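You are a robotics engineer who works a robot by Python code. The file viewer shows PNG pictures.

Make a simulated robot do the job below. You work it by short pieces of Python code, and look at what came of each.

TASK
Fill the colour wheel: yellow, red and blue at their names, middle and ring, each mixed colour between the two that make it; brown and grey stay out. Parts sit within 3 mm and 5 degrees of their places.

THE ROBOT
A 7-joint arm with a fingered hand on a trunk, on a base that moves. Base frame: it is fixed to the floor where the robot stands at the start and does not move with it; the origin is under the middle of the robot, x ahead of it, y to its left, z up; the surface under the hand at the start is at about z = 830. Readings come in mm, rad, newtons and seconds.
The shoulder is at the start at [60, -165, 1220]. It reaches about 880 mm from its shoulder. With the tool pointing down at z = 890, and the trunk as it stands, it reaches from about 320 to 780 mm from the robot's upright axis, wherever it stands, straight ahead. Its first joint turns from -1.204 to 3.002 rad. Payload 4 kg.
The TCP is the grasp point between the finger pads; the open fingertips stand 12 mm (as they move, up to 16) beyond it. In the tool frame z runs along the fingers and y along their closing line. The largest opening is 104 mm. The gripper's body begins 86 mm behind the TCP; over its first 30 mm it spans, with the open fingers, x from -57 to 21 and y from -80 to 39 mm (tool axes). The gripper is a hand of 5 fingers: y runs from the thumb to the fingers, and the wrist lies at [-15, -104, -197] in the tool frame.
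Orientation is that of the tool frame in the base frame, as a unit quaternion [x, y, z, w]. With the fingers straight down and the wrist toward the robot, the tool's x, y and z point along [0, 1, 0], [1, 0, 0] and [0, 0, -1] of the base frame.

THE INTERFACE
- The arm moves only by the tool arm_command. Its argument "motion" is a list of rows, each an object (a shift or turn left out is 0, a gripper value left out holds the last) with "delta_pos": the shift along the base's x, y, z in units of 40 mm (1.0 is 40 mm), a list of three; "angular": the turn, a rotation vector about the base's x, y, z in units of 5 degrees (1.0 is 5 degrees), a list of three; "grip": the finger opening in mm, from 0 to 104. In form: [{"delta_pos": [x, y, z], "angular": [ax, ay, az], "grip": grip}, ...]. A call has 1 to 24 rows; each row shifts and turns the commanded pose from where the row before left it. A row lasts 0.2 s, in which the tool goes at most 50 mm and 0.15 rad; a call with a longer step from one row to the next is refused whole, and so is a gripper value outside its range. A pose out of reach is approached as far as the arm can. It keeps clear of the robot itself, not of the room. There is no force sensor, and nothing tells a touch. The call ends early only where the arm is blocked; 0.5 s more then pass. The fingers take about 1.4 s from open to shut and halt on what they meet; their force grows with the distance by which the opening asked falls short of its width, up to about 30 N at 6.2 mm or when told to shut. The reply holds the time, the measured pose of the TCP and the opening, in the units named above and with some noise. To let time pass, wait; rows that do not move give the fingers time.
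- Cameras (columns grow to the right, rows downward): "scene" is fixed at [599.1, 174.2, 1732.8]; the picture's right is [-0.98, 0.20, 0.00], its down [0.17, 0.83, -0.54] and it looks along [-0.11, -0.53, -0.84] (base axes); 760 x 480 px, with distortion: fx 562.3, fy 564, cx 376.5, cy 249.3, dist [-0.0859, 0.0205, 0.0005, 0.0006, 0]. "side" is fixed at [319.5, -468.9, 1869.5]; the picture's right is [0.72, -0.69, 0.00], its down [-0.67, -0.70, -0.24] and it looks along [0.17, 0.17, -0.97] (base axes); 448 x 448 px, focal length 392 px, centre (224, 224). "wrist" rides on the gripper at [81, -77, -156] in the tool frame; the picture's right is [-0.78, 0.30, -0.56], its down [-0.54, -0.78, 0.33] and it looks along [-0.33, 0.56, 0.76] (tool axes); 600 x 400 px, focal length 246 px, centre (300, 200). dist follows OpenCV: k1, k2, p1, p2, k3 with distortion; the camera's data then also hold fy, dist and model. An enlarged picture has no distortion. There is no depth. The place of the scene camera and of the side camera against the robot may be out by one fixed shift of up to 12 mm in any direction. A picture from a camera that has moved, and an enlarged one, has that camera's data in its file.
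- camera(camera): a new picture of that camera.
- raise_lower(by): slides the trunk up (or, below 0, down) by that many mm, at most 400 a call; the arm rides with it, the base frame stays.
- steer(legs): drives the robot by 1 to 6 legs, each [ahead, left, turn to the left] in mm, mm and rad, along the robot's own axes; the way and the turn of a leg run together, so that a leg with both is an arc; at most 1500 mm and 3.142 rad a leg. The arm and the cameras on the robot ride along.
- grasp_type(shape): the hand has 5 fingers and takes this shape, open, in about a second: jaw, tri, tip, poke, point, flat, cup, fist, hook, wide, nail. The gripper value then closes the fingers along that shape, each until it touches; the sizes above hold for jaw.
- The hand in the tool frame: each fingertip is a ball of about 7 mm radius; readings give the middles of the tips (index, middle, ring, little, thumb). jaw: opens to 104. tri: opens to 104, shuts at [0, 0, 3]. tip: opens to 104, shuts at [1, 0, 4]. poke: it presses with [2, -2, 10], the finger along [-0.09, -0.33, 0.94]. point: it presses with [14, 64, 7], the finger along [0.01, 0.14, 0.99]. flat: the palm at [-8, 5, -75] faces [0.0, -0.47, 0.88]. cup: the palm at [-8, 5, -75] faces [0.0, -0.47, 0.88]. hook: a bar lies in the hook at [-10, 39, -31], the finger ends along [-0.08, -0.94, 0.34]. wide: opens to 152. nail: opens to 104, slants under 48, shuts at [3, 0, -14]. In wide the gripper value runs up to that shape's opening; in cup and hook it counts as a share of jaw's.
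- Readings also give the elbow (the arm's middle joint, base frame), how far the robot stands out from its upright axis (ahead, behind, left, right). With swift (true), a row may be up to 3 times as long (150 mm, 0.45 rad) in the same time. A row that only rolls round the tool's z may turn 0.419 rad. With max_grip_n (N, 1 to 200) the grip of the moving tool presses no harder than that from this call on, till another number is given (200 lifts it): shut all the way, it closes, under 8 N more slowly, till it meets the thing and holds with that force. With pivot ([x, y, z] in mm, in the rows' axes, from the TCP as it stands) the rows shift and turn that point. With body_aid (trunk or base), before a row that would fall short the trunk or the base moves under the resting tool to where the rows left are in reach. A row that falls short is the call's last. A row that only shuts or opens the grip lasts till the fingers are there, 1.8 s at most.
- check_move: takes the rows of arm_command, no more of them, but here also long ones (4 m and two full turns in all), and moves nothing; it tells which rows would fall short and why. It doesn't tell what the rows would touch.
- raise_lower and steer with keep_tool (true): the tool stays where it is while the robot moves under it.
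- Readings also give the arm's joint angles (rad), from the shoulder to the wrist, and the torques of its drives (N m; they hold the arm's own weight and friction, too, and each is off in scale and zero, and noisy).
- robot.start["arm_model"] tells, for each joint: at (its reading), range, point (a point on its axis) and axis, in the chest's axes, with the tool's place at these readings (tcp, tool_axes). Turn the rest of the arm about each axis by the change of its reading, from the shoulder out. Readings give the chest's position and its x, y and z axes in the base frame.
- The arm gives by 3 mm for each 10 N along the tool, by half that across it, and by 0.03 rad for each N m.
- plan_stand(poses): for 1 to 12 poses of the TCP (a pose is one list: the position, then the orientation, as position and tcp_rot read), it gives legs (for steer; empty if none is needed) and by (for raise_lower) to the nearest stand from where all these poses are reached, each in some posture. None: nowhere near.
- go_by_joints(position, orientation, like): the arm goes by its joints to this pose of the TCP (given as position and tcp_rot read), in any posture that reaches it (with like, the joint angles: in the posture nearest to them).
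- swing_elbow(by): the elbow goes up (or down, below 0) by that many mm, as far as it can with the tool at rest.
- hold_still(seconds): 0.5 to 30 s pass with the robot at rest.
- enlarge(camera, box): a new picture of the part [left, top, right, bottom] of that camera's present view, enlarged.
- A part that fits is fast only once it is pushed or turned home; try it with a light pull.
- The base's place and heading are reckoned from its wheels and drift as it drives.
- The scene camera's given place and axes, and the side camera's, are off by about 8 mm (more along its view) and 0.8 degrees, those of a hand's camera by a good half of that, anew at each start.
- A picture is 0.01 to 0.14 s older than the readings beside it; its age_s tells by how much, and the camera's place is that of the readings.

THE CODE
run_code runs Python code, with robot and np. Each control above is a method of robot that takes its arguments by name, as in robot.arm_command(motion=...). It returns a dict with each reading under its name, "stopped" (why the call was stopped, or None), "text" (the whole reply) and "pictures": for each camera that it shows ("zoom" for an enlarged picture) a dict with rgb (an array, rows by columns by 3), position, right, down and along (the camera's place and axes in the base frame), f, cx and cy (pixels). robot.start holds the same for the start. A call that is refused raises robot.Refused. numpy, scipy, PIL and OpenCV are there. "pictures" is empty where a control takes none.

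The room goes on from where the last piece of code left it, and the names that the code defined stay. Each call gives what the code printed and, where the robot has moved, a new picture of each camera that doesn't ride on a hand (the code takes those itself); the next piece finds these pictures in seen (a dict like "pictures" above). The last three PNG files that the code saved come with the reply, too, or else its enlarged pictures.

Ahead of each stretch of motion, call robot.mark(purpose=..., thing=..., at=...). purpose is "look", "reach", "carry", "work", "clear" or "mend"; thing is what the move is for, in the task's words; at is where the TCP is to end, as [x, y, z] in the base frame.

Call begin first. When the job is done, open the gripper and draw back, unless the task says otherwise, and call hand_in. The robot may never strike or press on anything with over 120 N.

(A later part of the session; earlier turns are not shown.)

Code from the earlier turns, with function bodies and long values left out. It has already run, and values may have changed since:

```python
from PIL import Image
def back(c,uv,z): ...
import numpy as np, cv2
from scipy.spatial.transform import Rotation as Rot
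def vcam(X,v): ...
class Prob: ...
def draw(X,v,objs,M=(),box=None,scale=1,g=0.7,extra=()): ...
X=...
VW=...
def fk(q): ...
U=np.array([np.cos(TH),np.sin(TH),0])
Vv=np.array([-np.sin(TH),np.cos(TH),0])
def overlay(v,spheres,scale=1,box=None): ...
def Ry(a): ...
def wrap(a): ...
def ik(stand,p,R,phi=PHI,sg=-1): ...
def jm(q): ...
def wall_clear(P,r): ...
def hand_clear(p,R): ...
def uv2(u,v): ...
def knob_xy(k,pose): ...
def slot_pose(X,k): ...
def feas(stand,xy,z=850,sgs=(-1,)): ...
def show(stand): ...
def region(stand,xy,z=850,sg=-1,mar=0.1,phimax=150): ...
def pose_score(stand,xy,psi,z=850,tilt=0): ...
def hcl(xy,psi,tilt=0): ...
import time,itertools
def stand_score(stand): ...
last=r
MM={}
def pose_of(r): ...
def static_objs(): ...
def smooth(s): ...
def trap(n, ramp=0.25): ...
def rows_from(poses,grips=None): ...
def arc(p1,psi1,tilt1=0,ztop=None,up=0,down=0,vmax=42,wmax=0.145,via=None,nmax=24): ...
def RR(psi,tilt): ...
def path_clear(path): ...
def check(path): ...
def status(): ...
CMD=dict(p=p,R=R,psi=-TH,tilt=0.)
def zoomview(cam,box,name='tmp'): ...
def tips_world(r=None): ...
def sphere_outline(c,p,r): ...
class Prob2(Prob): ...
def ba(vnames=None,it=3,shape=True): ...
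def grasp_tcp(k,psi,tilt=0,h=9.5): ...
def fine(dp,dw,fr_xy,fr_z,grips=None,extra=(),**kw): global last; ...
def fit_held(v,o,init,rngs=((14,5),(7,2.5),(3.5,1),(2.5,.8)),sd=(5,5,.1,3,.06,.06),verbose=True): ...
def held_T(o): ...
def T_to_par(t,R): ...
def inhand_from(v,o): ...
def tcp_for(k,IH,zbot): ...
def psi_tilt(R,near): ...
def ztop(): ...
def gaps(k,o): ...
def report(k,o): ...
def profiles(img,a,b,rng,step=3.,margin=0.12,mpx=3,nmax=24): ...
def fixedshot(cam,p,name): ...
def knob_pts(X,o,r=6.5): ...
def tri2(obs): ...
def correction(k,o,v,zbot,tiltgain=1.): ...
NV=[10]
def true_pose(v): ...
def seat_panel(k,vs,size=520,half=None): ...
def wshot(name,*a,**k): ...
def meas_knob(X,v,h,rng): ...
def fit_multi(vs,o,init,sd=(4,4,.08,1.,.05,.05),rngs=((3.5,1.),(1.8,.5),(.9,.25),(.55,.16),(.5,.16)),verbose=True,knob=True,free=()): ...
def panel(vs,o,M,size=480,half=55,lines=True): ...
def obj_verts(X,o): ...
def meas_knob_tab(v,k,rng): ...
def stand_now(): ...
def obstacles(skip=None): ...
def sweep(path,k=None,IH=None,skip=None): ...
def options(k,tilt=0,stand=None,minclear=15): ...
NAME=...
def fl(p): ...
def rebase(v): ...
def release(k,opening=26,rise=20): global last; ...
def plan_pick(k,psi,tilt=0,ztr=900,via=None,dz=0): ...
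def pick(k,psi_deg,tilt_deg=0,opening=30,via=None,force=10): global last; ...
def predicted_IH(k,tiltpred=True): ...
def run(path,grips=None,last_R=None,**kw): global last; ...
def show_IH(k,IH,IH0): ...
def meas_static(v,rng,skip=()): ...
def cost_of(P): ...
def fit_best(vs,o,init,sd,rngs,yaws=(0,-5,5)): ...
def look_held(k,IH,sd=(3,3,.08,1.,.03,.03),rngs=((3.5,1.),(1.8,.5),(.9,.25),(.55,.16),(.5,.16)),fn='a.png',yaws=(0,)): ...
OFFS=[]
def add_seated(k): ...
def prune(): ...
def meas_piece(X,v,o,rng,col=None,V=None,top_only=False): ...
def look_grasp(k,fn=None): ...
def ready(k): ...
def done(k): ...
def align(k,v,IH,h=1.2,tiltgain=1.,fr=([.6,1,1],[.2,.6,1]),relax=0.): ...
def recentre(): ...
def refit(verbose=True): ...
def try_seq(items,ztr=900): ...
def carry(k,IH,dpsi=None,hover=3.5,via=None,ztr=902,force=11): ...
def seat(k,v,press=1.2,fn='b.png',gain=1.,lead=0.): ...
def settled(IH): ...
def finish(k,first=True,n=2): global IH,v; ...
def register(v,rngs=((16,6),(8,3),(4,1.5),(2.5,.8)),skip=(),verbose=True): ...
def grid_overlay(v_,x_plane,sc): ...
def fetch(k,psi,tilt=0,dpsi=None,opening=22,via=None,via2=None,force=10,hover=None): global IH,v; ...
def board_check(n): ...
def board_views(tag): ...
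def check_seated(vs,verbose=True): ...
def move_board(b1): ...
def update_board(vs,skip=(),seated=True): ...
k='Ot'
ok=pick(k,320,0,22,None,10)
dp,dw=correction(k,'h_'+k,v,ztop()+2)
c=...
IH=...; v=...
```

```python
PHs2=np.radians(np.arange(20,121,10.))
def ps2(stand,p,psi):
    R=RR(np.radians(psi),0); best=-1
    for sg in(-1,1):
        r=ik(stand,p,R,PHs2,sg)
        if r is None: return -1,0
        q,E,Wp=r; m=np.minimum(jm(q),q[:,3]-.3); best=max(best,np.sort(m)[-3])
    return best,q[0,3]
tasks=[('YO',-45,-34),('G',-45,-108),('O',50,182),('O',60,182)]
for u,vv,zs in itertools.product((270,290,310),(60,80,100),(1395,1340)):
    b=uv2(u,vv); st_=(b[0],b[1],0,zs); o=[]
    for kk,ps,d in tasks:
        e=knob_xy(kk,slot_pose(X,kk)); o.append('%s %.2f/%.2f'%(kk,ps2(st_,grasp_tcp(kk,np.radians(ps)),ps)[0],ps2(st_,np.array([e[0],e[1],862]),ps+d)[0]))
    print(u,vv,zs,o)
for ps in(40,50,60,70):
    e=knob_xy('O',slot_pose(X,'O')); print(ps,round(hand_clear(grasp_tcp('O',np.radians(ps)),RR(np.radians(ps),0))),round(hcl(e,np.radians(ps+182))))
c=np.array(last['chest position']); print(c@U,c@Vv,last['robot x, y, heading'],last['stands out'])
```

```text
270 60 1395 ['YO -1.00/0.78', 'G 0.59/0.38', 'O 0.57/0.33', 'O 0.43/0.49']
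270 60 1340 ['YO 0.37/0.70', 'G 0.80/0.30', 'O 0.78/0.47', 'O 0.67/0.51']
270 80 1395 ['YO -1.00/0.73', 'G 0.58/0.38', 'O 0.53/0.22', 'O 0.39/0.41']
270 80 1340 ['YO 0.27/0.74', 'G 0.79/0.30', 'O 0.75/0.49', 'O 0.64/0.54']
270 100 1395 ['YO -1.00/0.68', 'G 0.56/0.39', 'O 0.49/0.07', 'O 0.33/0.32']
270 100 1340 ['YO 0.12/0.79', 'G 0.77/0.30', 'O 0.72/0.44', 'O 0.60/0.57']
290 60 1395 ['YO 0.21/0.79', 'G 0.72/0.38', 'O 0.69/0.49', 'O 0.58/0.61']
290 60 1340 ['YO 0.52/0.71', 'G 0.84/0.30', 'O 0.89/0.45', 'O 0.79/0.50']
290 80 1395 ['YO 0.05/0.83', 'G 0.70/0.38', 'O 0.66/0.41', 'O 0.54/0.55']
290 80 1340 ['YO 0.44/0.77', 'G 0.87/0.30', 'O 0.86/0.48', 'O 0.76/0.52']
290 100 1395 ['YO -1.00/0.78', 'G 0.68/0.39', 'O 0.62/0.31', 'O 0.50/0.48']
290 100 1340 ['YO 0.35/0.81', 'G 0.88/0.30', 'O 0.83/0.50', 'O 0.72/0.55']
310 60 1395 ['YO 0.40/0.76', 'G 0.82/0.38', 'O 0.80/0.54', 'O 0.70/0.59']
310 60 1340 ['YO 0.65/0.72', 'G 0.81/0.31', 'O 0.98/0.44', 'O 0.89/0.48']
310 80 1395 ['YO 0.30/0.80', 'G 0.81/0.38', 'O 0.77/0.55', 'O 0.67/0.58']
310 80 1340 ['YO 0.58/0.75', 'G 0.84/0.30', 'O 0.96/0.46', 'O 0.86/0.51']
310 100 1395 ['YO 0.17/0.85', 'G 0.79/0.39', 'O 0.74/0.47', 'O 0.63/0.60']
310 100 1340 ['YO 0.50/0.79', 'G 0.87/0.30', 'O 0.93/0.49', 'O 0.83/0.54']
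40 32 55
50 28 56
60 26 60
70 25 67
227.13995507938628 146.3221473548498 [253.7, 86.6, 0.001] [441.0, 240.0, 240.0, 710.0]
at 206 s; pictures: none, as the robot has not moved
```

```python
OFFS.clear(); release('Ot',opening=24,rise=45); add_seated('Ot'); prune()
tg=grasp_tcp('YO',np.radians(315)); robot.mark(purpose='reach',thing=NAME['YO'],at=fl(tg))
d=uv2(63,-76)
last=robot.steer(legs=[[float(d[0]),float(d[1]),0]],keep_tool=True); print(last['text'])
if not last['stopped']:
    last=robot.raise_lower(by=-45,keep_tool=True); status(); print(last['stopped'])
EPOCH='e2'; X['e2']=np.zeros(3)
bs=board_views('c'); update_board(bs)
NV[0]+=1; v=wshot('w%d'%NV[0],(0,20,420,400),150); key='v_'+v['name']
for rng,kk in((18,6),(10,3),(5,1.5),(3,.8)):
    M=meas_static(v,rng); P=Prob(X,{v['name']:v},M,[key,'e2'],{key:(np.zeros(6),[.7,.7,.7,.0012,.0012,.0012]),'e2':(np.zeros(3),[5,5,.004])}).solve(3,kk)
print(P.stats(),X['e2'],X[key]); print(true_pose(v)[0],last['position'],CMD['p'])
Image.fromarray(draw(X,v,static_objs(),M,scale=.8)).save('a.png')
```

```text
time: 214.8
position: [657.2, -561.1, 910.4]
tcp_rot: [0.867, 0.498, -0.007, 0.022]
gripper_width: 24.8
shape: tri
fingertips: [[7.9, 18.8, 3.1], [-8.8, 20.2, 4.2], [-25.6, -6.4, -56.5], [-36.2, -8.3, -61.6], [-0.8, -20.1, 2.7]]
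joint angles: [-0.716, 1.382, -0.063, 1.6, -2.869, 0.436, -1.656]
joint torques: [3.94, 17.09, 5.39, -0.1, -0.6, -0.15, 0.1]
elbow: [327.1, -501.5, 1335.3]
trunk travel left (down, up): [-890.0, 20.0]
robot x, y, heading: [294.5, -1.1, 0.001]
stands out: [410.0, 240.0, 240.0, 620.0]
chest position: [298.2, -8.9, 1396.3]
chest axes: [[1.0, -0.0021, -0.0007], [0.0021, 1.0, 0.0043], [0.0007, -0.0043, 1.0]]
t 216.6 pos [ 654.8 -560.8  910.7] err [-0.08  1.46  1.  ] rot err deg [ 0.3  -0.05 -0.17] w 24.8 tips [[7.9, 18.8, 3.1], [-8.8, 20.2, 4.2], [-0.8, -20.1, 2.7]]
   q [-1.147, 1.358, 0.463, 1.71, -2.688, 0.494, -1.855] elbow [304.6, -501.1, 1307.1] elbow wall 49 chest z 1351.6
None
board shift [ 0.01 -0.03  0.  ] {'Sc': (296, 0.09), 'Dc': (28, 0.27)} [0.03 0.03 0.02]
{'BG': [0.45, 0.45, -0.09], 'RV': [-0.33, -1.06, 0.05], 'Y': [-0.24, -0.45, -0.42], 'Yk': [1.29, -0.35, 0.12], 'BV': [-1.18, -0.14, 0.01], 'B': [0.55, 0.67, -0.1], 'Vt': [-0.35, -0.52, 0.61], 'YG': [0.34, 0.53, -0.61], 'R': [0.08, 0.64, 0.0], 'Bk': [-0.28, 1.2, 0.04], 'Gt': [0.26, 0.32, 0.16], 'RO': [0.39, -0.04, 0.02], 'V': [0.17, 0.2, -0.22], 'Rk': [0.15, 0.68, -0.36], 'Ot': [-0.1, -0.27, 0.03]}
{'w76': (2255, 0.44)} [ 0.249 -1.84   0.002] [ 0.005 -0.036  0.714  0.001  0.001  0.   ]
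[ 655.622 -561.629  910.726] [654.8, -560.8, 910.7] [ 654.879 -562.258  909.704]
at 217 s; pictures: scene, side, a.png
```

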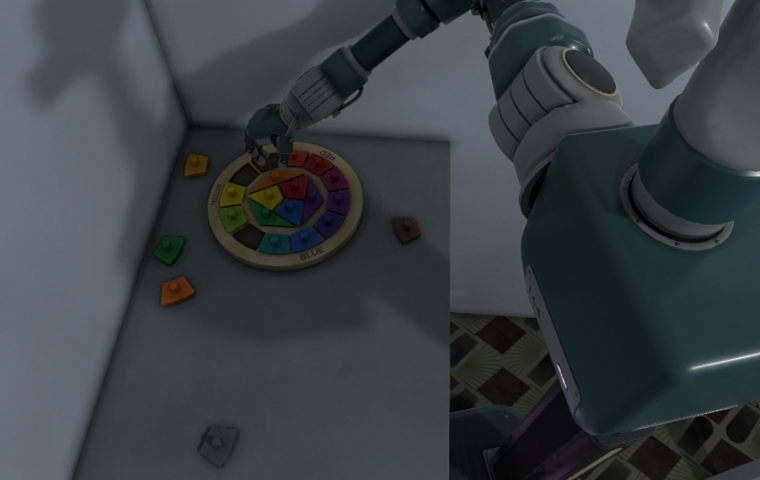

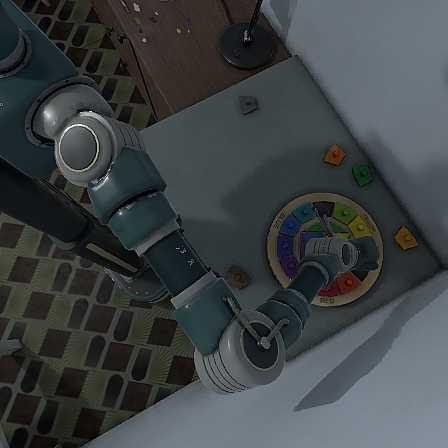

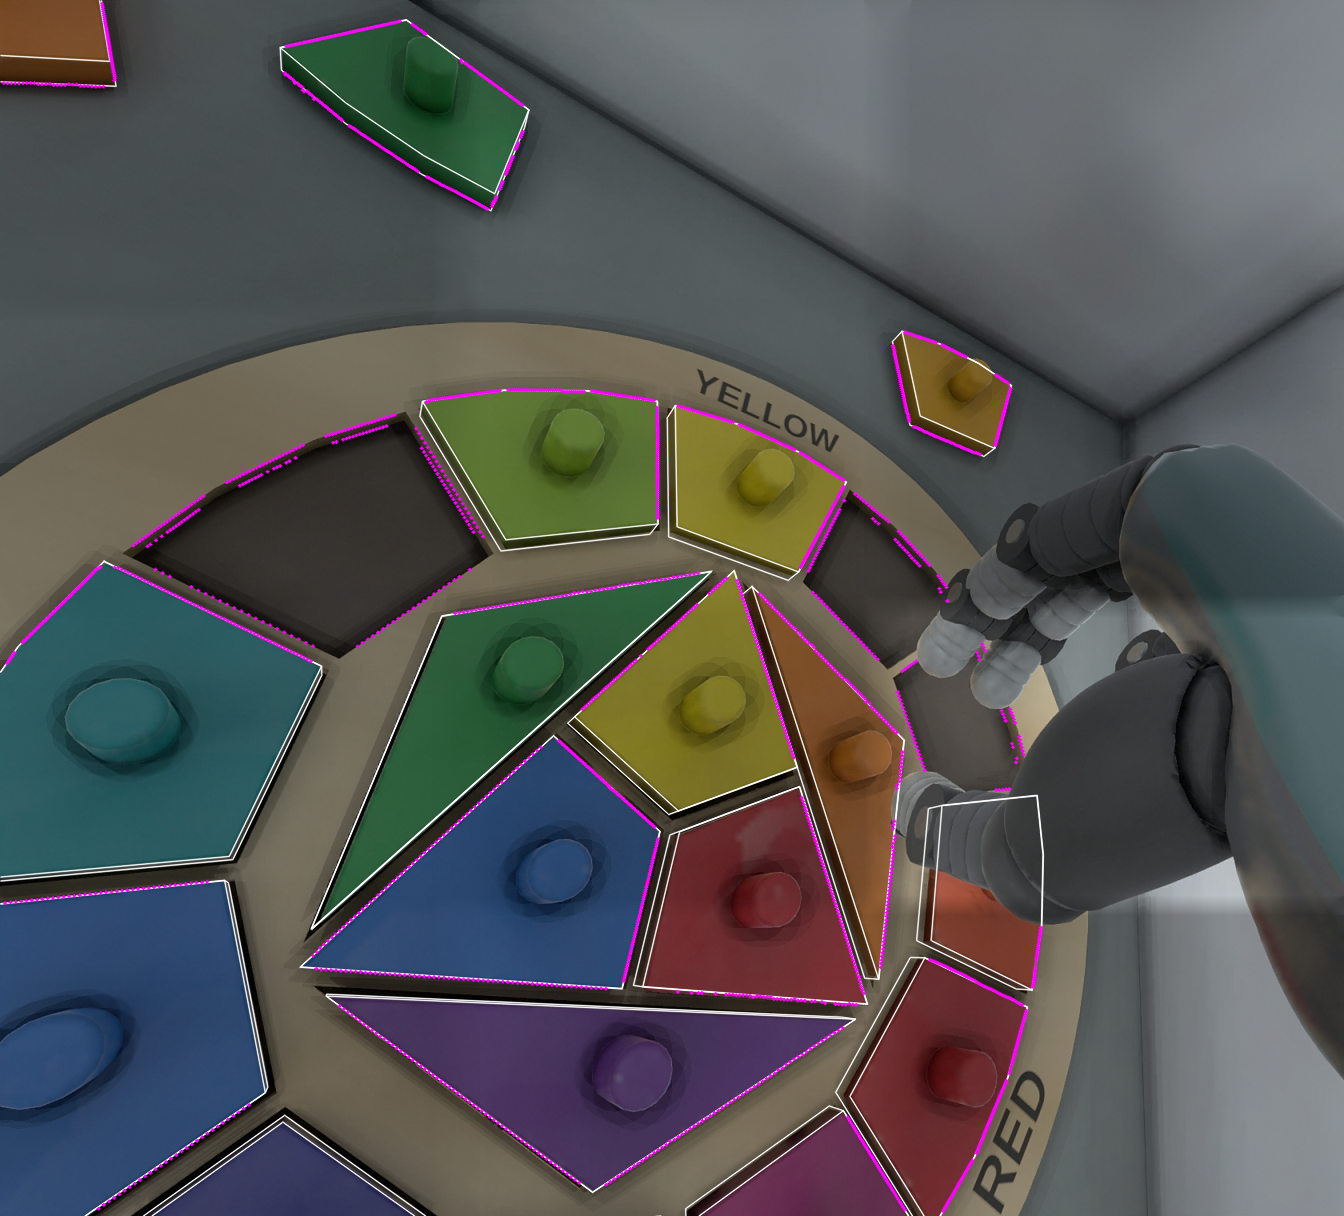

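```python
cd=vcam(X,VW['side0']); cs=vcam(X,VW['scene0']); zt=X['z'][0]
for c_,pts in((cd,np.array([[23,315],[637,16],[1162,785],[485,1183]])/.6),(cs,np.array([[378,43],[1148,89],[20,1070]])/.5)):
    Q=back(c_,pts,zt); print(np.c_[Q@U,Q@Vv].round(1).tolist())
Q=back(vcam(X,v),np.array([[415,2],[800,222],[1120,418]])/.8,zt); print(np.c_[Q@U,Q@Vv].round(1).tolist())
for kk in('YO','G','O'): q_=np.r_[knob_xy(kk,X['p_'+kk]),0]; print(kk,q_@U,q_@Vv)
rebase(v); CMD['p'][2]-=.3; print(np.degrees([CMD['psi'],CMD['tilt']]))
for seq in([('YO',315,-34,0)],[('YO',315,-34,0),('G',315,-108,0)],[('YO',315,-34,0),('G',315,-108,0),('O',55,182,0)],[('G',315,-108,0)]):
    try: print(try_seq(seq))
    except Exception as e: print(e)
path=plan_pick('YO',np.radians(315),ztr=905); print([(round(np.degrees(a)),round(hand_clear(p,RR(a,b)))) for p,a,b in path],check(path))
```

```text
[[426.8, 224.3], [1004.4, 226.2], [1007.1, -521.7], [430.7, -523.6]]
[[1006.9, -519.6], [430.6, -523.6], [1003.3, 207.7]]
[[1005.0, -178.1], [1011.3, -321.3], [1010.6, -517.6]]
YO 960.2257313773686 -405.595164102263
G 959.464091051003 -196.8980737310753
O 922.0867096535596 -110.87822215814526
[345.011   1.791]
ok
ok
(15) would fall short: row 13, 14 (row 13: the arm is stretched; short by 40.0 mm and 0.384 rad; another posture of the arm r
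ok
[(342, 94), (335, 86), (328, 78), (320, 40), (315, 10), (315, 10), (315, 10)] every row is in reach
at 217 s; pictures: scene, side
```

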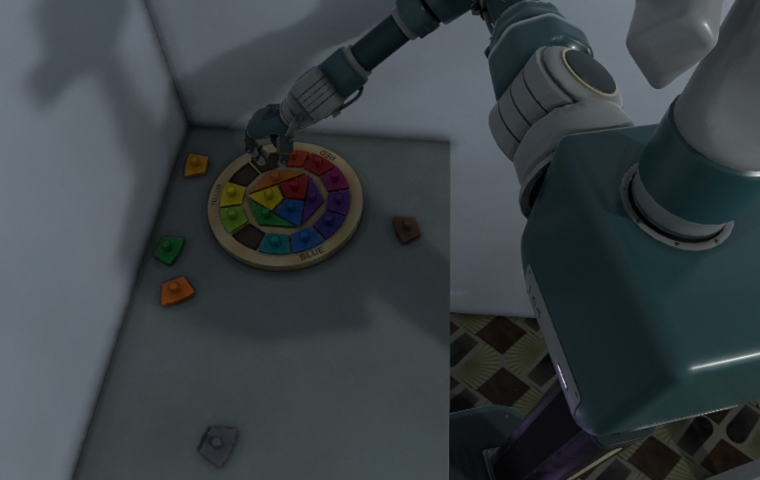

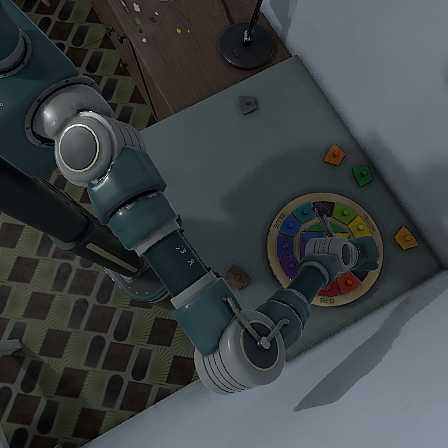

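```python
UF,VR=1006.5,-524.
def pick_path(k,path,opening=22,force=10):
    c=check(path); s=sweep(path,skip=k); print('reach',len(path),c,s)
    if 'every row' not in c or s['knobs']<4 or s['hand_wall']<4: print('NOT RUN'); return False
    robot.mark(purpose='reach',thing=NAME[k],at=fl(path[-1][0]))
    n=len(path); ok=run(path+[path[-1]]*2,[opening]*n+[None,0],max_grip_n=force); status(); return ok
def soft_arc(p1,psi1,back,ztr,via=None,up=0):
    """as arc, but the last 14 mm toward the wall are covered slowly while the hand sinks"""
    a=arc(np.r_[(p1+back*14)[:2],ztr-6],psi1,0,up=up,down=0,via=via)
    z0=ztr-6; return a+[(p1+back*b+[0,0,(z0-p1[2])*f],psi1,0.) for b,f in((6,.8),(1,.52),(0,.22),(0,0))]
k='YO'; tg=grasp_tcp(k,np.radians(315))
path=soft_arc(tg,np.radians(315),-U,900); print([(round(np.degrees(a)),round(p[2]),round(hand_clear(p,RR(a,b)))) for p,a,b in path])
if pick_path(k,path):
    v,IH0=look_grasp(k,'c.png'); IH0=settled(IH0)
    tp,tR=tcp_for(k,IH0,ztop()+5); psi,tl=psi_tilt(tR,CMD['psi']-np.radians(34))
    path=arc(tp,psi,tl,up=904-CMD['p'][2],down=904-tp[2]); print([(round(np.degrees(a)),round(hand_clear(p,RR(a,b)))) for p,a,b in path])
    if path_clear(path)>6 and carry(k,IH0,-34,hover=5,ztr=904,force=10):
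        v,IH=look_held(k,IH0,yaws=(0,-4,4)); show_IH(k,IH,IH0)
```

```text
[(341, 908, 91), (334, 904, 82), (326, 900, 73), (319, 896, 42), (315, 894, 22), (315, 885, 14), (315, 873, 9), (315, 860, 8), (315, 851, 8)]
reach 9 every row is in reach {'knobs': np.float64(26.9), 'piece_wall': 1000, 'low': 1000, 'hand_wall': 8}
t 220.2 pos [ 817.9 -643.1  851.8] err [-0.32  0.54  1.02] rot err deg [ 0.    0.   -0.15] w 9.7 tips [[7.9, 9.6, 3.4], [-8.5, 11.6, 3.8], [-0.2, -14.3, 3.6]]
   q [0.522, 0.883, -0.501, 0.742, -2.627, 0.777, -2.178] elbow [481.2, -425.8, 1165.0] elbow wall 165 chest z 1349.4
reg {} [0. 0. 0.] [0. 0. 0.] sd [1.2 1.2 1. ]
held {'w77': (116, 0.32)} edges ['w1:17', 'w0:4', 'w11:55', 'w10:23', 'w3:17'] knob 0 sd [0.08 0.14 0.21] [0.27 0.24 0.27]
moved at closing [ 1.68 -1.18  0.59] [ 0.5  -0.07  0.03] true-cmd [ 1.38 -0.7   1.2 ]
[(315, 8), (315, 8), (312, 18), (304, 36), (297, 45), (289, 55), (281, 65), (280, 67), (280, 67)]
carry 9 every row is in reach {'knobs': np.float64(23.2), 'piece_wall': 24, 'low': 875, 'hand_wall': 8}
t 223.2 pos [ 718.9 -584.   875.9] err [ 0.84 -0.09  0.9 ] rot err deg [-0.2   0.01 -0.05] w 4.7 tips [[10.0, 8.3, 3.9], [-7.5, 9.4, 2.8], [1.9, -9.8, 3.2]]
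   q [0.243, 1.07, -0.538, 1.33, -2.688, 1.381, -1.265] elbow [416.8, -460.4, 1185.8] elbow wall 115 chest z 1350.5
reg {'w78': (431, 0.15)} [-1.79  0.59  0.49] [-0.08  0.02 -0.19] sd [0.12 0.08 0.19]
held {'w78': (159, 0.36), 's78': (123, 0.33), 'd78': (38, 0.16)} edges ['w1:10', 'w0:19', 'w11:60', 'w4:31', 'w3:25', 's6:39', 's11:37', 's4:17', 's3:3', 's2:4', 's1:23', 'd6:32', 'd7:6'] knob 14 sd [0.05 0.07 0.08] [0.15 0.25 0.16]
change in hand [-0.43  0.89  0.14] [-0.43  2.34  2.99]
off xy [0.65 0.41] yaw -0.41 tilt [2.15 2.82] under side over rim 3.94 6.91 gaps [ 1.31  0.76  0.5   0.23 -0.09  0.75]
   knob in tool [0.85 1.62 4.86] turn from predicted [ 2.05 -3.2   0.35] normal [ 0.049  0.057 -0.997]
at 223 s; pictures: scene, side, c.png, a.png
```

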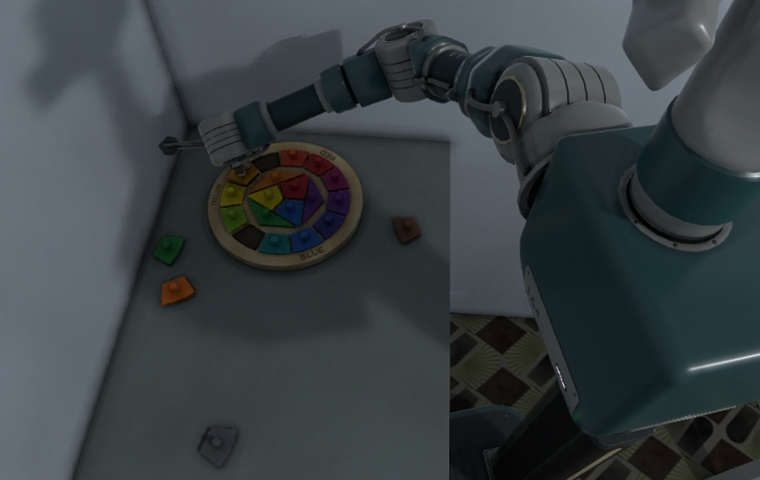

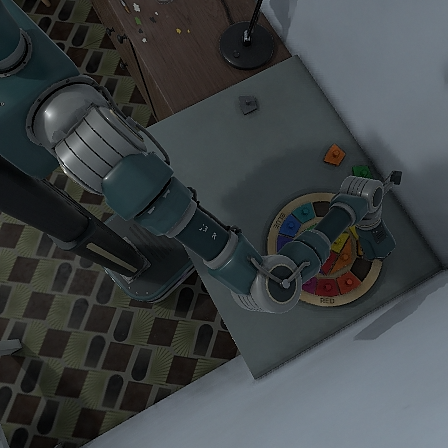

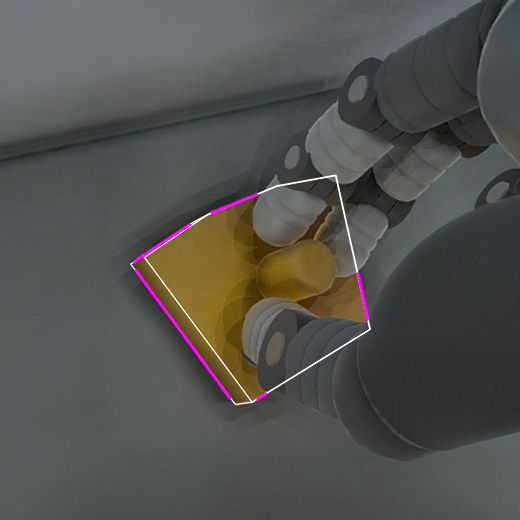

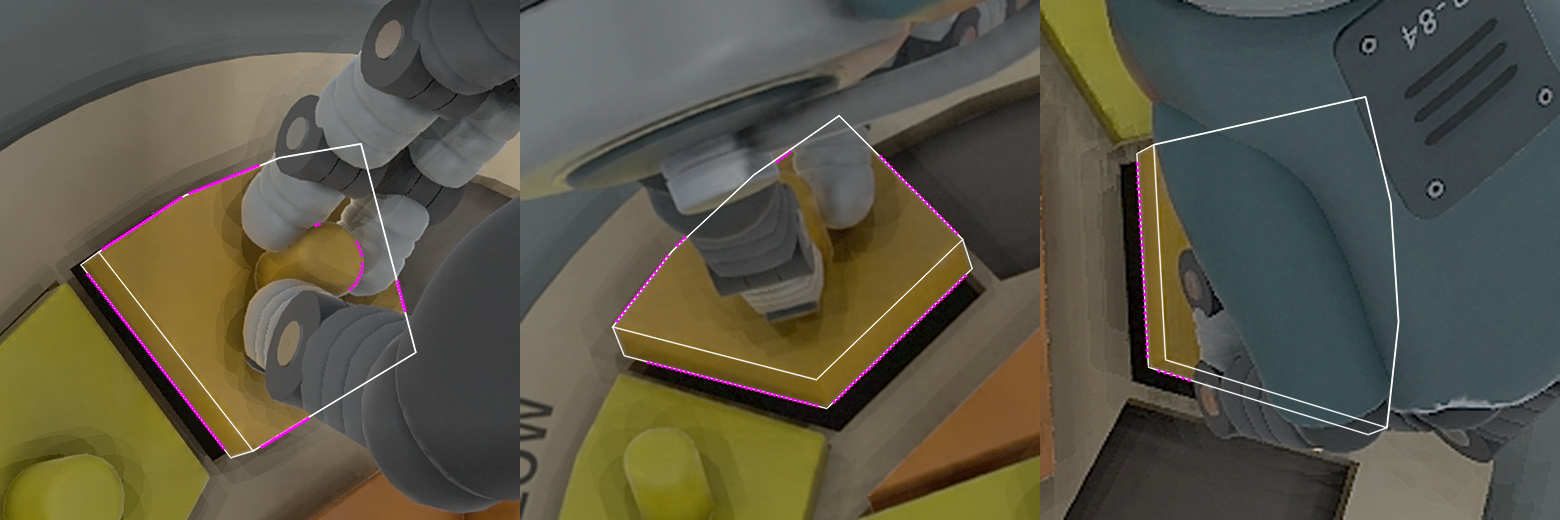

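```python
finish(k); status()
```

```text
correct [-1.44  0.28 -4.04] [-2.14 -2.83  0.41]
reg {'w79': (525, 0.14)} [-1.22  1.97  0.39] [-0.1  -0.05 -0.09] sd [0.11 0.07 0.18]
held {'w79': (123, 0.42), 's79': (72, 0.37), 'd79': (18, 0.37)} edges ['w1:9', 'w0:19', 'w11:26', 'w4:31', 'w3:25', 's6:38', 's4:17', 's1:17', 'd6:15', 'd7:3'] knob 13 sd [0.05 0.07 0.09] [0.15 0.33 0.18]
change in hand [-0.01 -0.02  0.  ] [-0.04  0.04  0.  ]
off xy [0.77 0.56] yaw 0.08 tilt [0.43 0.02] under side over rim 0.56 1.04 gaps [ 1.63  0.66  0.54  0.4  -0.17  0.81]
   true-cmd [ 1.49  0.15 -0.35]
seat [-0.66 -0.48 -6.73] [-0.    0.   -0.06]
reg {'w80': (514, 0.2)} [-1.99 -0.13 -0.26] [-0.11 -0.07 -0.16] sd [0.1  0.07 0.17]
under side now about -4.27 (floor -4.75)
t 224.9 pos [ 717.9 -584.9  865. ] err [ 1.94 -0.8   0.77] rot err deg [ 0.2  -0.17  0.11] w 3.5 tips [[9.1, 8.1, 4.1], [-8.8, 8.1, 2.4], [1.1, -11.5, 4.1]]
   q [0.199, 1.073, -0.545, 1.351, -2.737, 1.328, -1.19] elbow [402.4, -461.3, 1184.6] elbow wall 110 chest z 1350.6
at 225 s; pictures: scene, side, a.png, b.png
```

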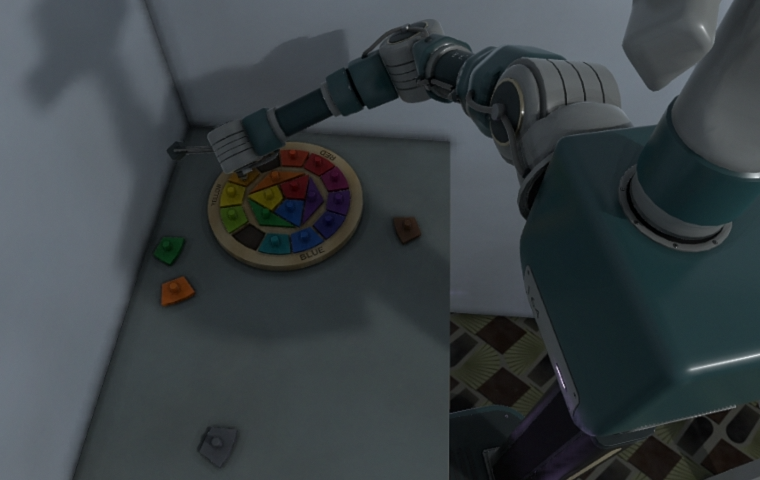

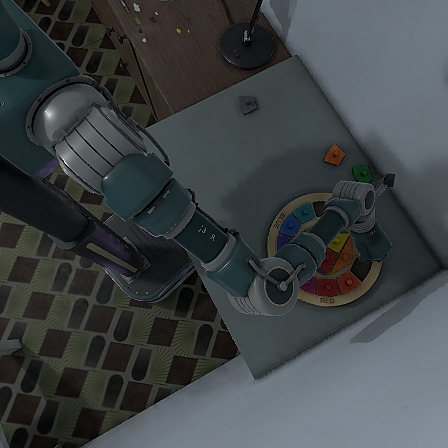

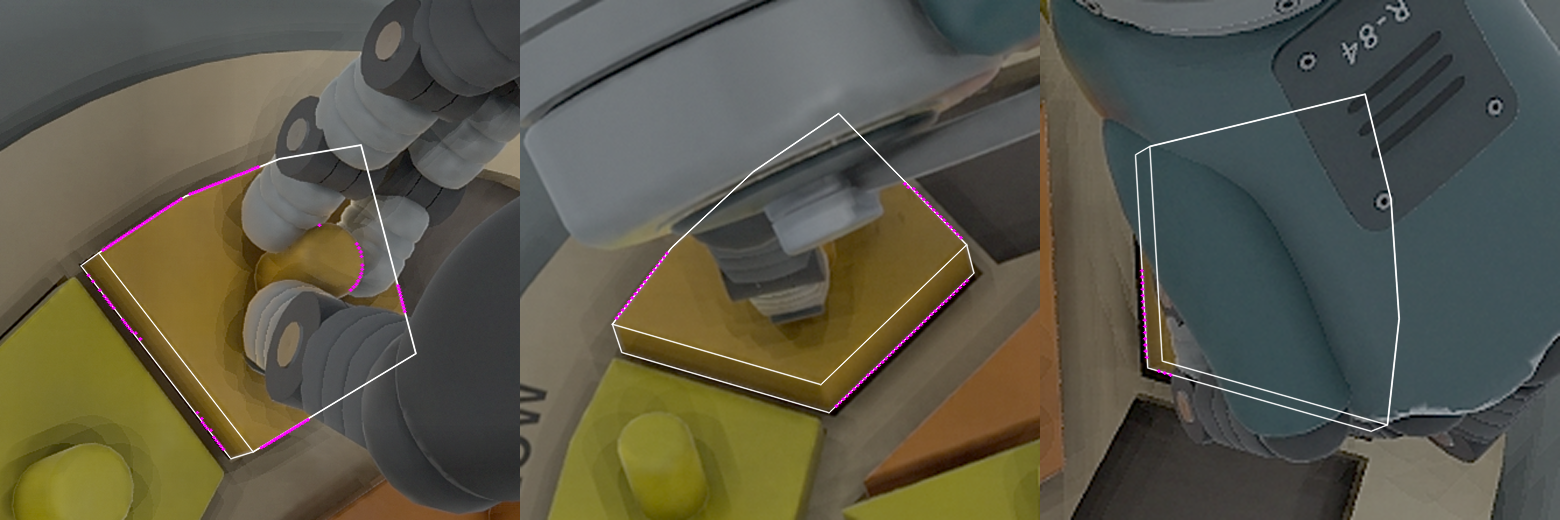

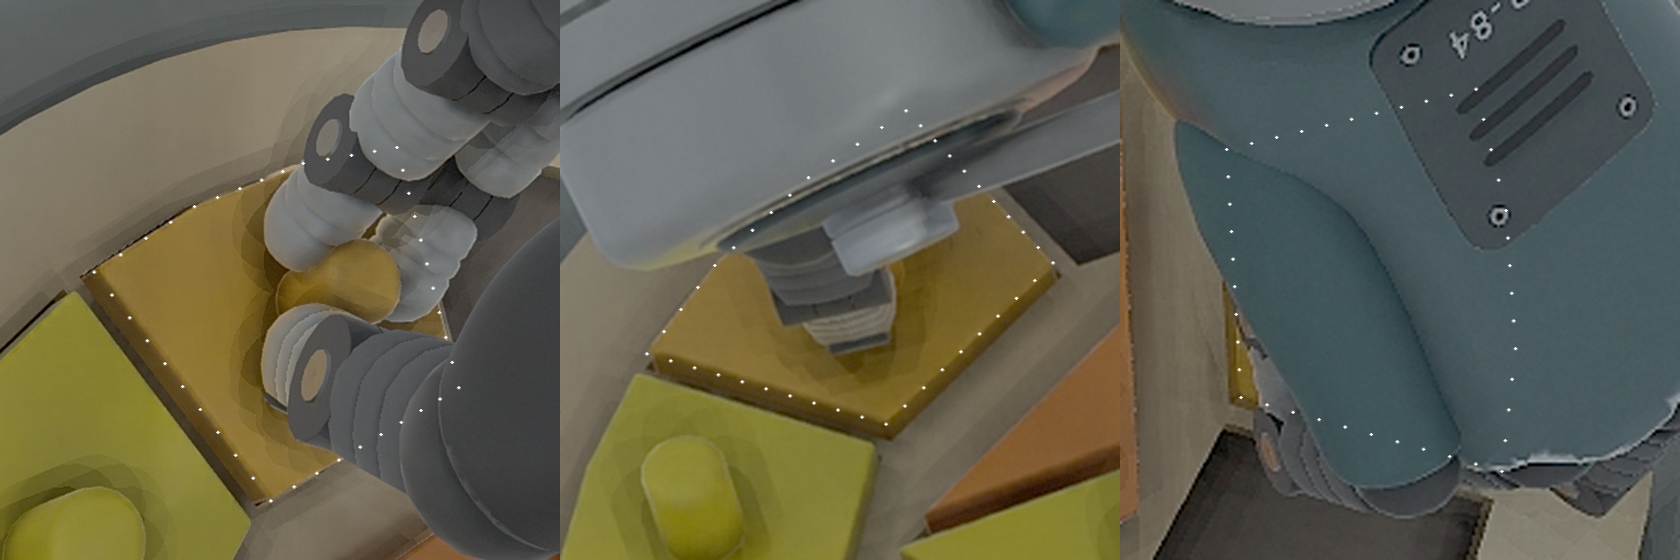

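```python
OFFS[:]=[np.array([1.2,0,.3])]
done('YO'); status()
for seq in([('O',410,-178,0)],[('O',400,-178,0)],[('O',420,-178,0)],[('O',410,-178,0),('G',315,-108,0)],[('O',420,-178,0),('G',315,-108,0)],[('G',315,-108,0)],[('G',315,-108,0),('O',410,-178,0)],[('G',315,-108,0),('O',420,-178,0)]):
    try: print(seq,try_seq(seq))
    except Exception as e: print(seq,e)
```

```text
t 227.1 pos [ 717.1 -584.5  884.5] err [ 0.6  -0.4   0.13] rot err deg [-0.02  0.19  0.09] w 22.5 tips [[9.5, 20.2, 3.7], [-8.7, 19.8, 4.1], [0.2, -19.4, 3.1]]
   q [0.195, 1.11, -0.536, 1.401, -2.71, 1.365, -1.189] elbow [403.5, -465.6, 1196.4] elbow wall 106 chest z 1350.5
[('O', 410, -178, 0)] (6) would fall short: row 2, 3, 4 (row 2: joint 7 at its end (1 is at the shoulder); short by 41.0 mm and 0.332 rad; another
[('O', 400, -178, 0)] (6) would fall short: row 2, 3, 4 (row 2: joint 7 at its end (1 is at the shoulder); short by 24.0 mm and 0.192 rad; another
[('O', 420, -178, 0)] (6) would fall short: row 2 (row 2: joint 3, 5 at its end (1 is at the shoulder); short by 52.0 mm and 0.471 rad; another po
[('O', 410, -178, 0), ('G', 315, -108, 0)] (11) would fall short: row 2, 3, 4 (row 2: joint 7 at its end (1 is at the shoulder); short by 41.0 mm and 0.332 rad; another
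[('O', 420, -178, 0), ('G', 315, -108, 0)] (11) would fall short: row 2 (row 2: joint 3, 5 at its end (1 is at the shoulder); short by 52.0 mm and 0.471 rad; another po
[('G', 315, -108, 0)] ok
[('G', 315, -108, 0), ('O', 410, -178, 0)] (12) would fall short: row 8, 9, 10 (row 8: joint 7 at its end (1 is at the shoulder); short by 14.0 mm and 0.279 rad; anothe
[('G', 315, -108, 0), ('O', 420, -178, 0)] (12) would fall short: row 8, 9, 10 (row 8: joint 7 at its end (1 is at the shoulder); short by 21.0 mm and 0.471 rad; anothe
at 227 s; pictures: scene, side
```

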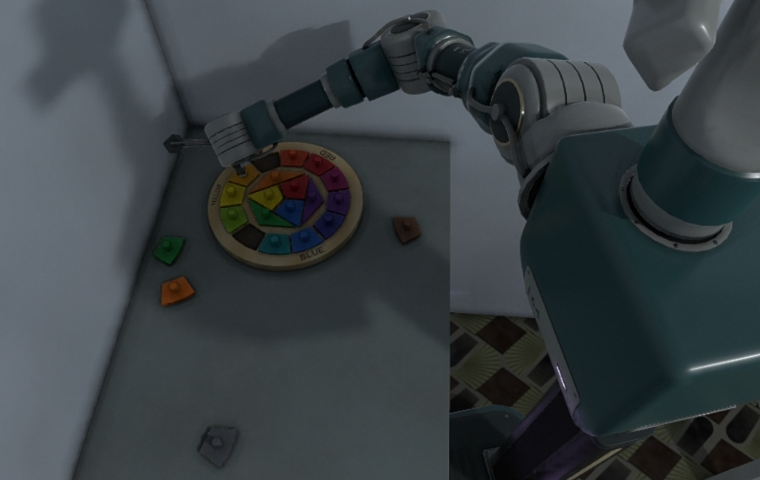

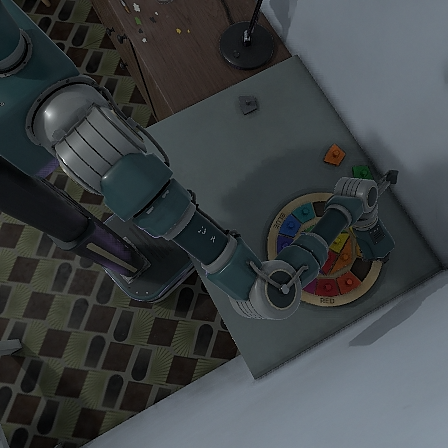

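```python
k='G'; tg=grasp_tcp(k,np.radians(315))
path=soft_arc(tg,np.radians(315),-U,900,up=15,via=-10*U); print([(round(np.degrees(a)),round(p[2]),round(hand_clear(p,RR(a,b)))) for p,a,b in path])
if pick_path(k,path):
    v,IH0=look_grasp(k,'c.png'); IH0=settled(IH0)
    bs=board_views('d'); update_board(bs)
    tp,tR=tcp_for(k,IH0,ztop()+5); psi,tl=psi_tilt(tR,CMD['psi']-np.radians(108))
    path=arc(tp,psi,tl,up=904-CMD['p'][2],down=904-tp[2],via=-45*U); print([(round(np.degrees(a)),round(hand_clear(p,RR(a,b)))) for p,a,b in path])
    if path_clear(path)>6 and carry(k,IH0,-108,hover=5,ztr=904,force=10,via=-45*U):
        v,IH=look_held(k,IH0,yaws=(0,-4,4)); show_IH(k,IH,IH0)
```

```text
[(281, 893, 69), (286, 899, 68), (293, 897, 66), (299, 896, 61), (306, 895, 52), (312, 894, 34), (315, 894, 23), (315, 885, 15), (315, 873, 10), (315, 860, 9), (315, 851, 9)]
reach 11 every row is in reach {'knobs': np.float64(12.5), 'piece_wall': 1000, 'low': 1000, 'hand_wall': 9}
t 231.2 pos [ 871.9 -442.5  851.2] err [-0.65 -0.36  0.42] rot err deg [-0.06  0.22 -0.15] w 5.2 tips [[8.6, 8.7, 4.1], [-9.2, 9.1, 2.4], [0.1, -10.3, 3.1]]
   q [0.644, 0.827, -0.946, 1.169, -2.759, 1.134, -1.588] elbow [513.3, -405.1, 1162.4] elbow wall 194 chest z 1351.1
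reg {'w81': (262, 0.22)} [-1.07  0.29 -0.76] [ 0.04 -0.06 -0.04] sd [0.14 0.03 0.18]
held {'w81': (133, 0.55)} edges ['w5:9', 'w9:11', 'w8:24', 'w7:54', 'w0:24'] knob 11 sd [0.09 0.14 0.21] [0.27 0.23 0.25]
moved at closing [ 0.24 -0.24 -0.12] [-0.92  0.04  0.01] true-cmd [ 0.28 -0.34 -0.01]
board shift [-0.04  0.03 -0.03] {'Sd': (134, 0.12), 'Dd': (53, 0.1)} [0.05 0.05 0.03]
{'BG': [0.51, 0.55, -0.13], 'RV': [-0.33, -1.11, 0.05], 'Y': [-0.23, -0.42, -0.47], 'Yk': [1.33, -0.34, 0.02], 'BV': [-1.31, -0.27, 0.15], 'B': [0.49, 0.71, -0.09], 'Vt': [-0.31, -0.52, 0.59], 'YG': [0.39, 0.54, -0.47], 'R': [0.13, 0.52, -0.05], 'Bk': [-0.27, 1.16, 0.08], 'Gt': [0.22, 0.31, 0.37], 'RO': [0.48, -0.07, 0.07], 'V': [0.19, 0.1, -0.19], 'Rk': [-0.28, 0.68, -0.48], 'Ot': [-0.14, -0.49, -0.04], 'YO': [-0.06, 0.4, -0.88]}
[(315, 9), (315, 9), (311, 22), (302, 32), (294, 36), (285, 40), (277, 43), (268, 45), (260, 46), (252, 46), (243, 47), (235, 47), (226, 48), (218, 50), (209, 48), (208, 46), (208, 46)]
carry 17 every row is in reach {'knobs': np.float64(23.1), 'piece_wall': 21, 'low': 875, 'hand_wall': 9}
t 235.0 pos [ 719.6 -434.7  873.5] err [-0.21  0.2  -1.  ] rot err deg [-0.11  0.19 -0.18] w 5.1 tips [[8.6, 8.7, 4.1], [-8.8, 9.0, 3.8], [-2.3, -10.5, 1.5]]
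   q [0.792, 0.876, -1.11, 1.066, -1.957, 1.871, -0.073] elbow [527.1, -418.7, 1195.6] elbow wall 184 chest z 1350.0
reg {'w82': (1001, 0.3)} [-1.34  0.36  2.69] [-0.03  0.14 -0.13] sd [0.11 0.08 0.14]
held {'w82': (126, 0.4), 's82': (99, 0.33)} edges ['w5:10', 'w3:6', 'w8:17', 'w7:38', 'w0:35', 's11:41', 's10:21', 's9:21', 's8:13', 's1:3'] knob 20 sd [0.04 0.06 0.07] [0.15 0.26 0.23]
change in hand [-0.96  0.4  -0.11] [ 5.36 -0.46  0.02]
off xy [-0.47  0.42] yaw 5.13 tilt [-0.44  0.32] under side over rim 5.22 5.66 gaps [-0.12 -1.52 -0.17  1.38 -2.   -1.05]
   knob in tool [-0.36  2.02  4.61] turn from predicted [-0.18  0.58 -5.34] normal [-0.016  0.023 -1.   ]
at 235 s; pictures: scene, side, c.png, a.png
```

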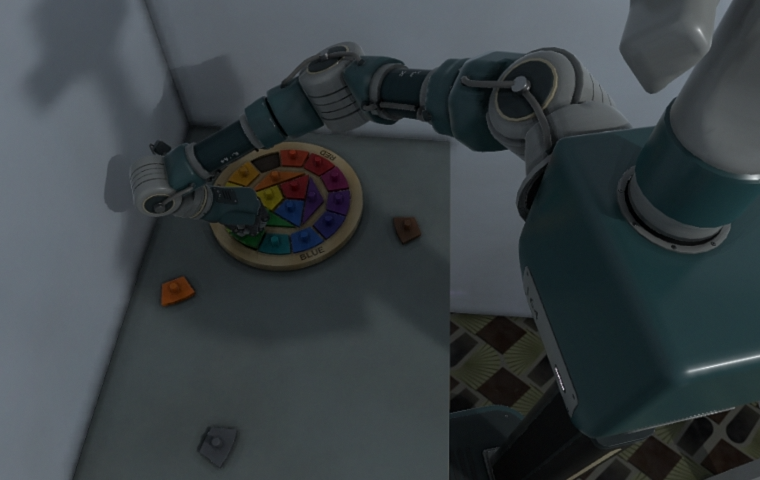

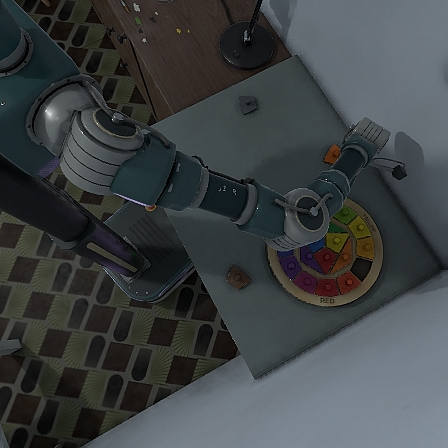

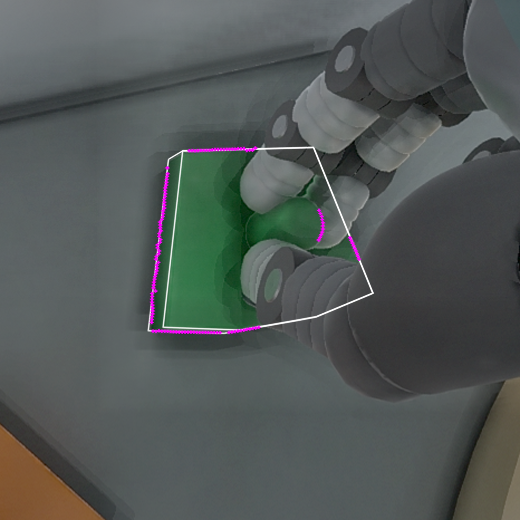

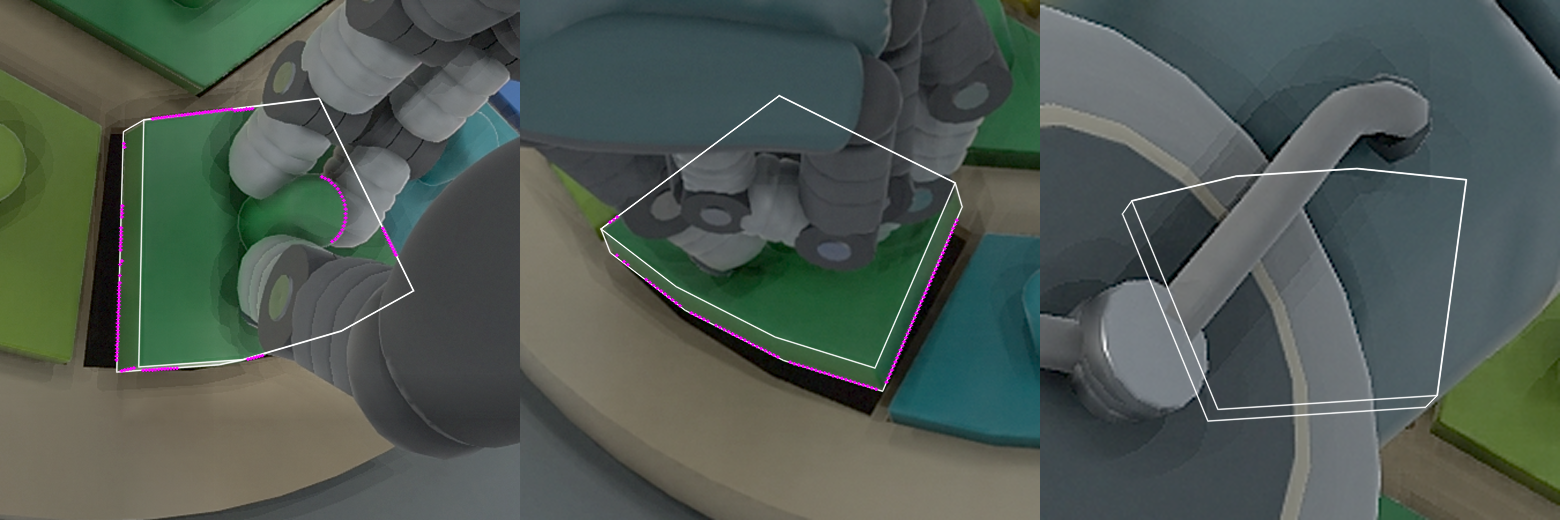

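```python
print(true_pose(v)[0]-CMD['p'])
dp,dw=correction(k,'h_'+k,v,ztop()+1.6)
c=robot.check_move(motion=[{'delta_pos':list(dp/40),'angular':list(np.degrees(dw)/5)},{'delta_pos':[0,0,-.2]}])['text'].split('\nfinger')[0]; print(c)
if 'every row' in c:
    I0=IH
    v,IH=align(k,v,IH,h=1.6,relax=.2,fr=([.6,1,1,1],[0,.15,.6,1])); status()
    creep=-np.degrees(Rot.from_matrix(IH[1]@I0[1].T).as_rotvec()[2]); print(creep)
    if gaps(k,'h_'+k).min()>-0.6 and obj_verts(X,'h_'+k)[:,2].min()>ztop()+.1 or ready(k): v=seat(k,v,gain=.85,lead=.15*creep); status()
```

```text
[0.604 0.007 0.531]
every row is in reach
correct [ 0.47 -0.78 -3.71] [ 0.43 -0.34 -5.12]
reg {'w83': (865, 0.24)} [ 1.02  0.37 -1.19] [ 0.04 -0.06 -0.12] sd [0.11 0.08 0.15]
held {'w83': (73, 0.33), 's83': (67, 0.16)} edges ['w5:9', 'w3:5', 'w8:14', 'w0:34', 's11:33', 's10:20', 's9:9', 's8:5'] knob 11 sd [0.06 0.06 0.11] [0.15 0.26 0.47]
change in hand [-0.14  0.16  0.07] [-0.11  0.72 -0.6 ]
off xy [0.25 0.09] yaw -0.05 tilt [ 0.84 -0.72] under side over rim 0.67 1.56 gaps [0.67 0.45 0.46 0.44 0.86 0.91]
   true-cmd [ 0.83 -0.1  -0.1 ]
t 236.1 pos [ 720.6 -434.8  871.5] err [0.32 0.88 0.71] rot err deg [ 0.1   0.12 -0.19] w 4.7 tips [[8.6, 8.7, 4.1], [-8.8, 9.0, 3.8], [-2.1, -9.7, 2.8]]
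   q [0.787, 0.864, -1.086, 1.016, -1.925, 1.862, -0.037] elbow [526.2, -413.8, 1191.1] elbow wall 189 chest z 1350.0
-0.08451343912795799
seat [-0.21 -0.07 -7.05] [-0.   -0.    0.06]
reg {'w84': (841, 0.26)} [-1.19  0.76 -0.15] [ 0.13  0.09 -0.1 ] sd [0.12 0.08 0.16]
under side now about -4.48 (floor -4.75)
t 236.9 pos [ 720.6 -436.1  865.4] err [ 0.54 -0.35  1.66] rot err deg [ 0.02  0.04 -0.25] w 4.5 tips [[8.6, 8.7, 4.1], [-8.8, 9.0, 3.8], [-2.0, -9.0, 3.4]]
   q [0.784, 0.855, -1.089, 0.997, -1.929, 1.848, -0.045] elbow [529.9, -413.8, 1187.3] elbow wall 190 chest z 1350.1
at 237 s; pictures: scene, side, a.png, b.png
```

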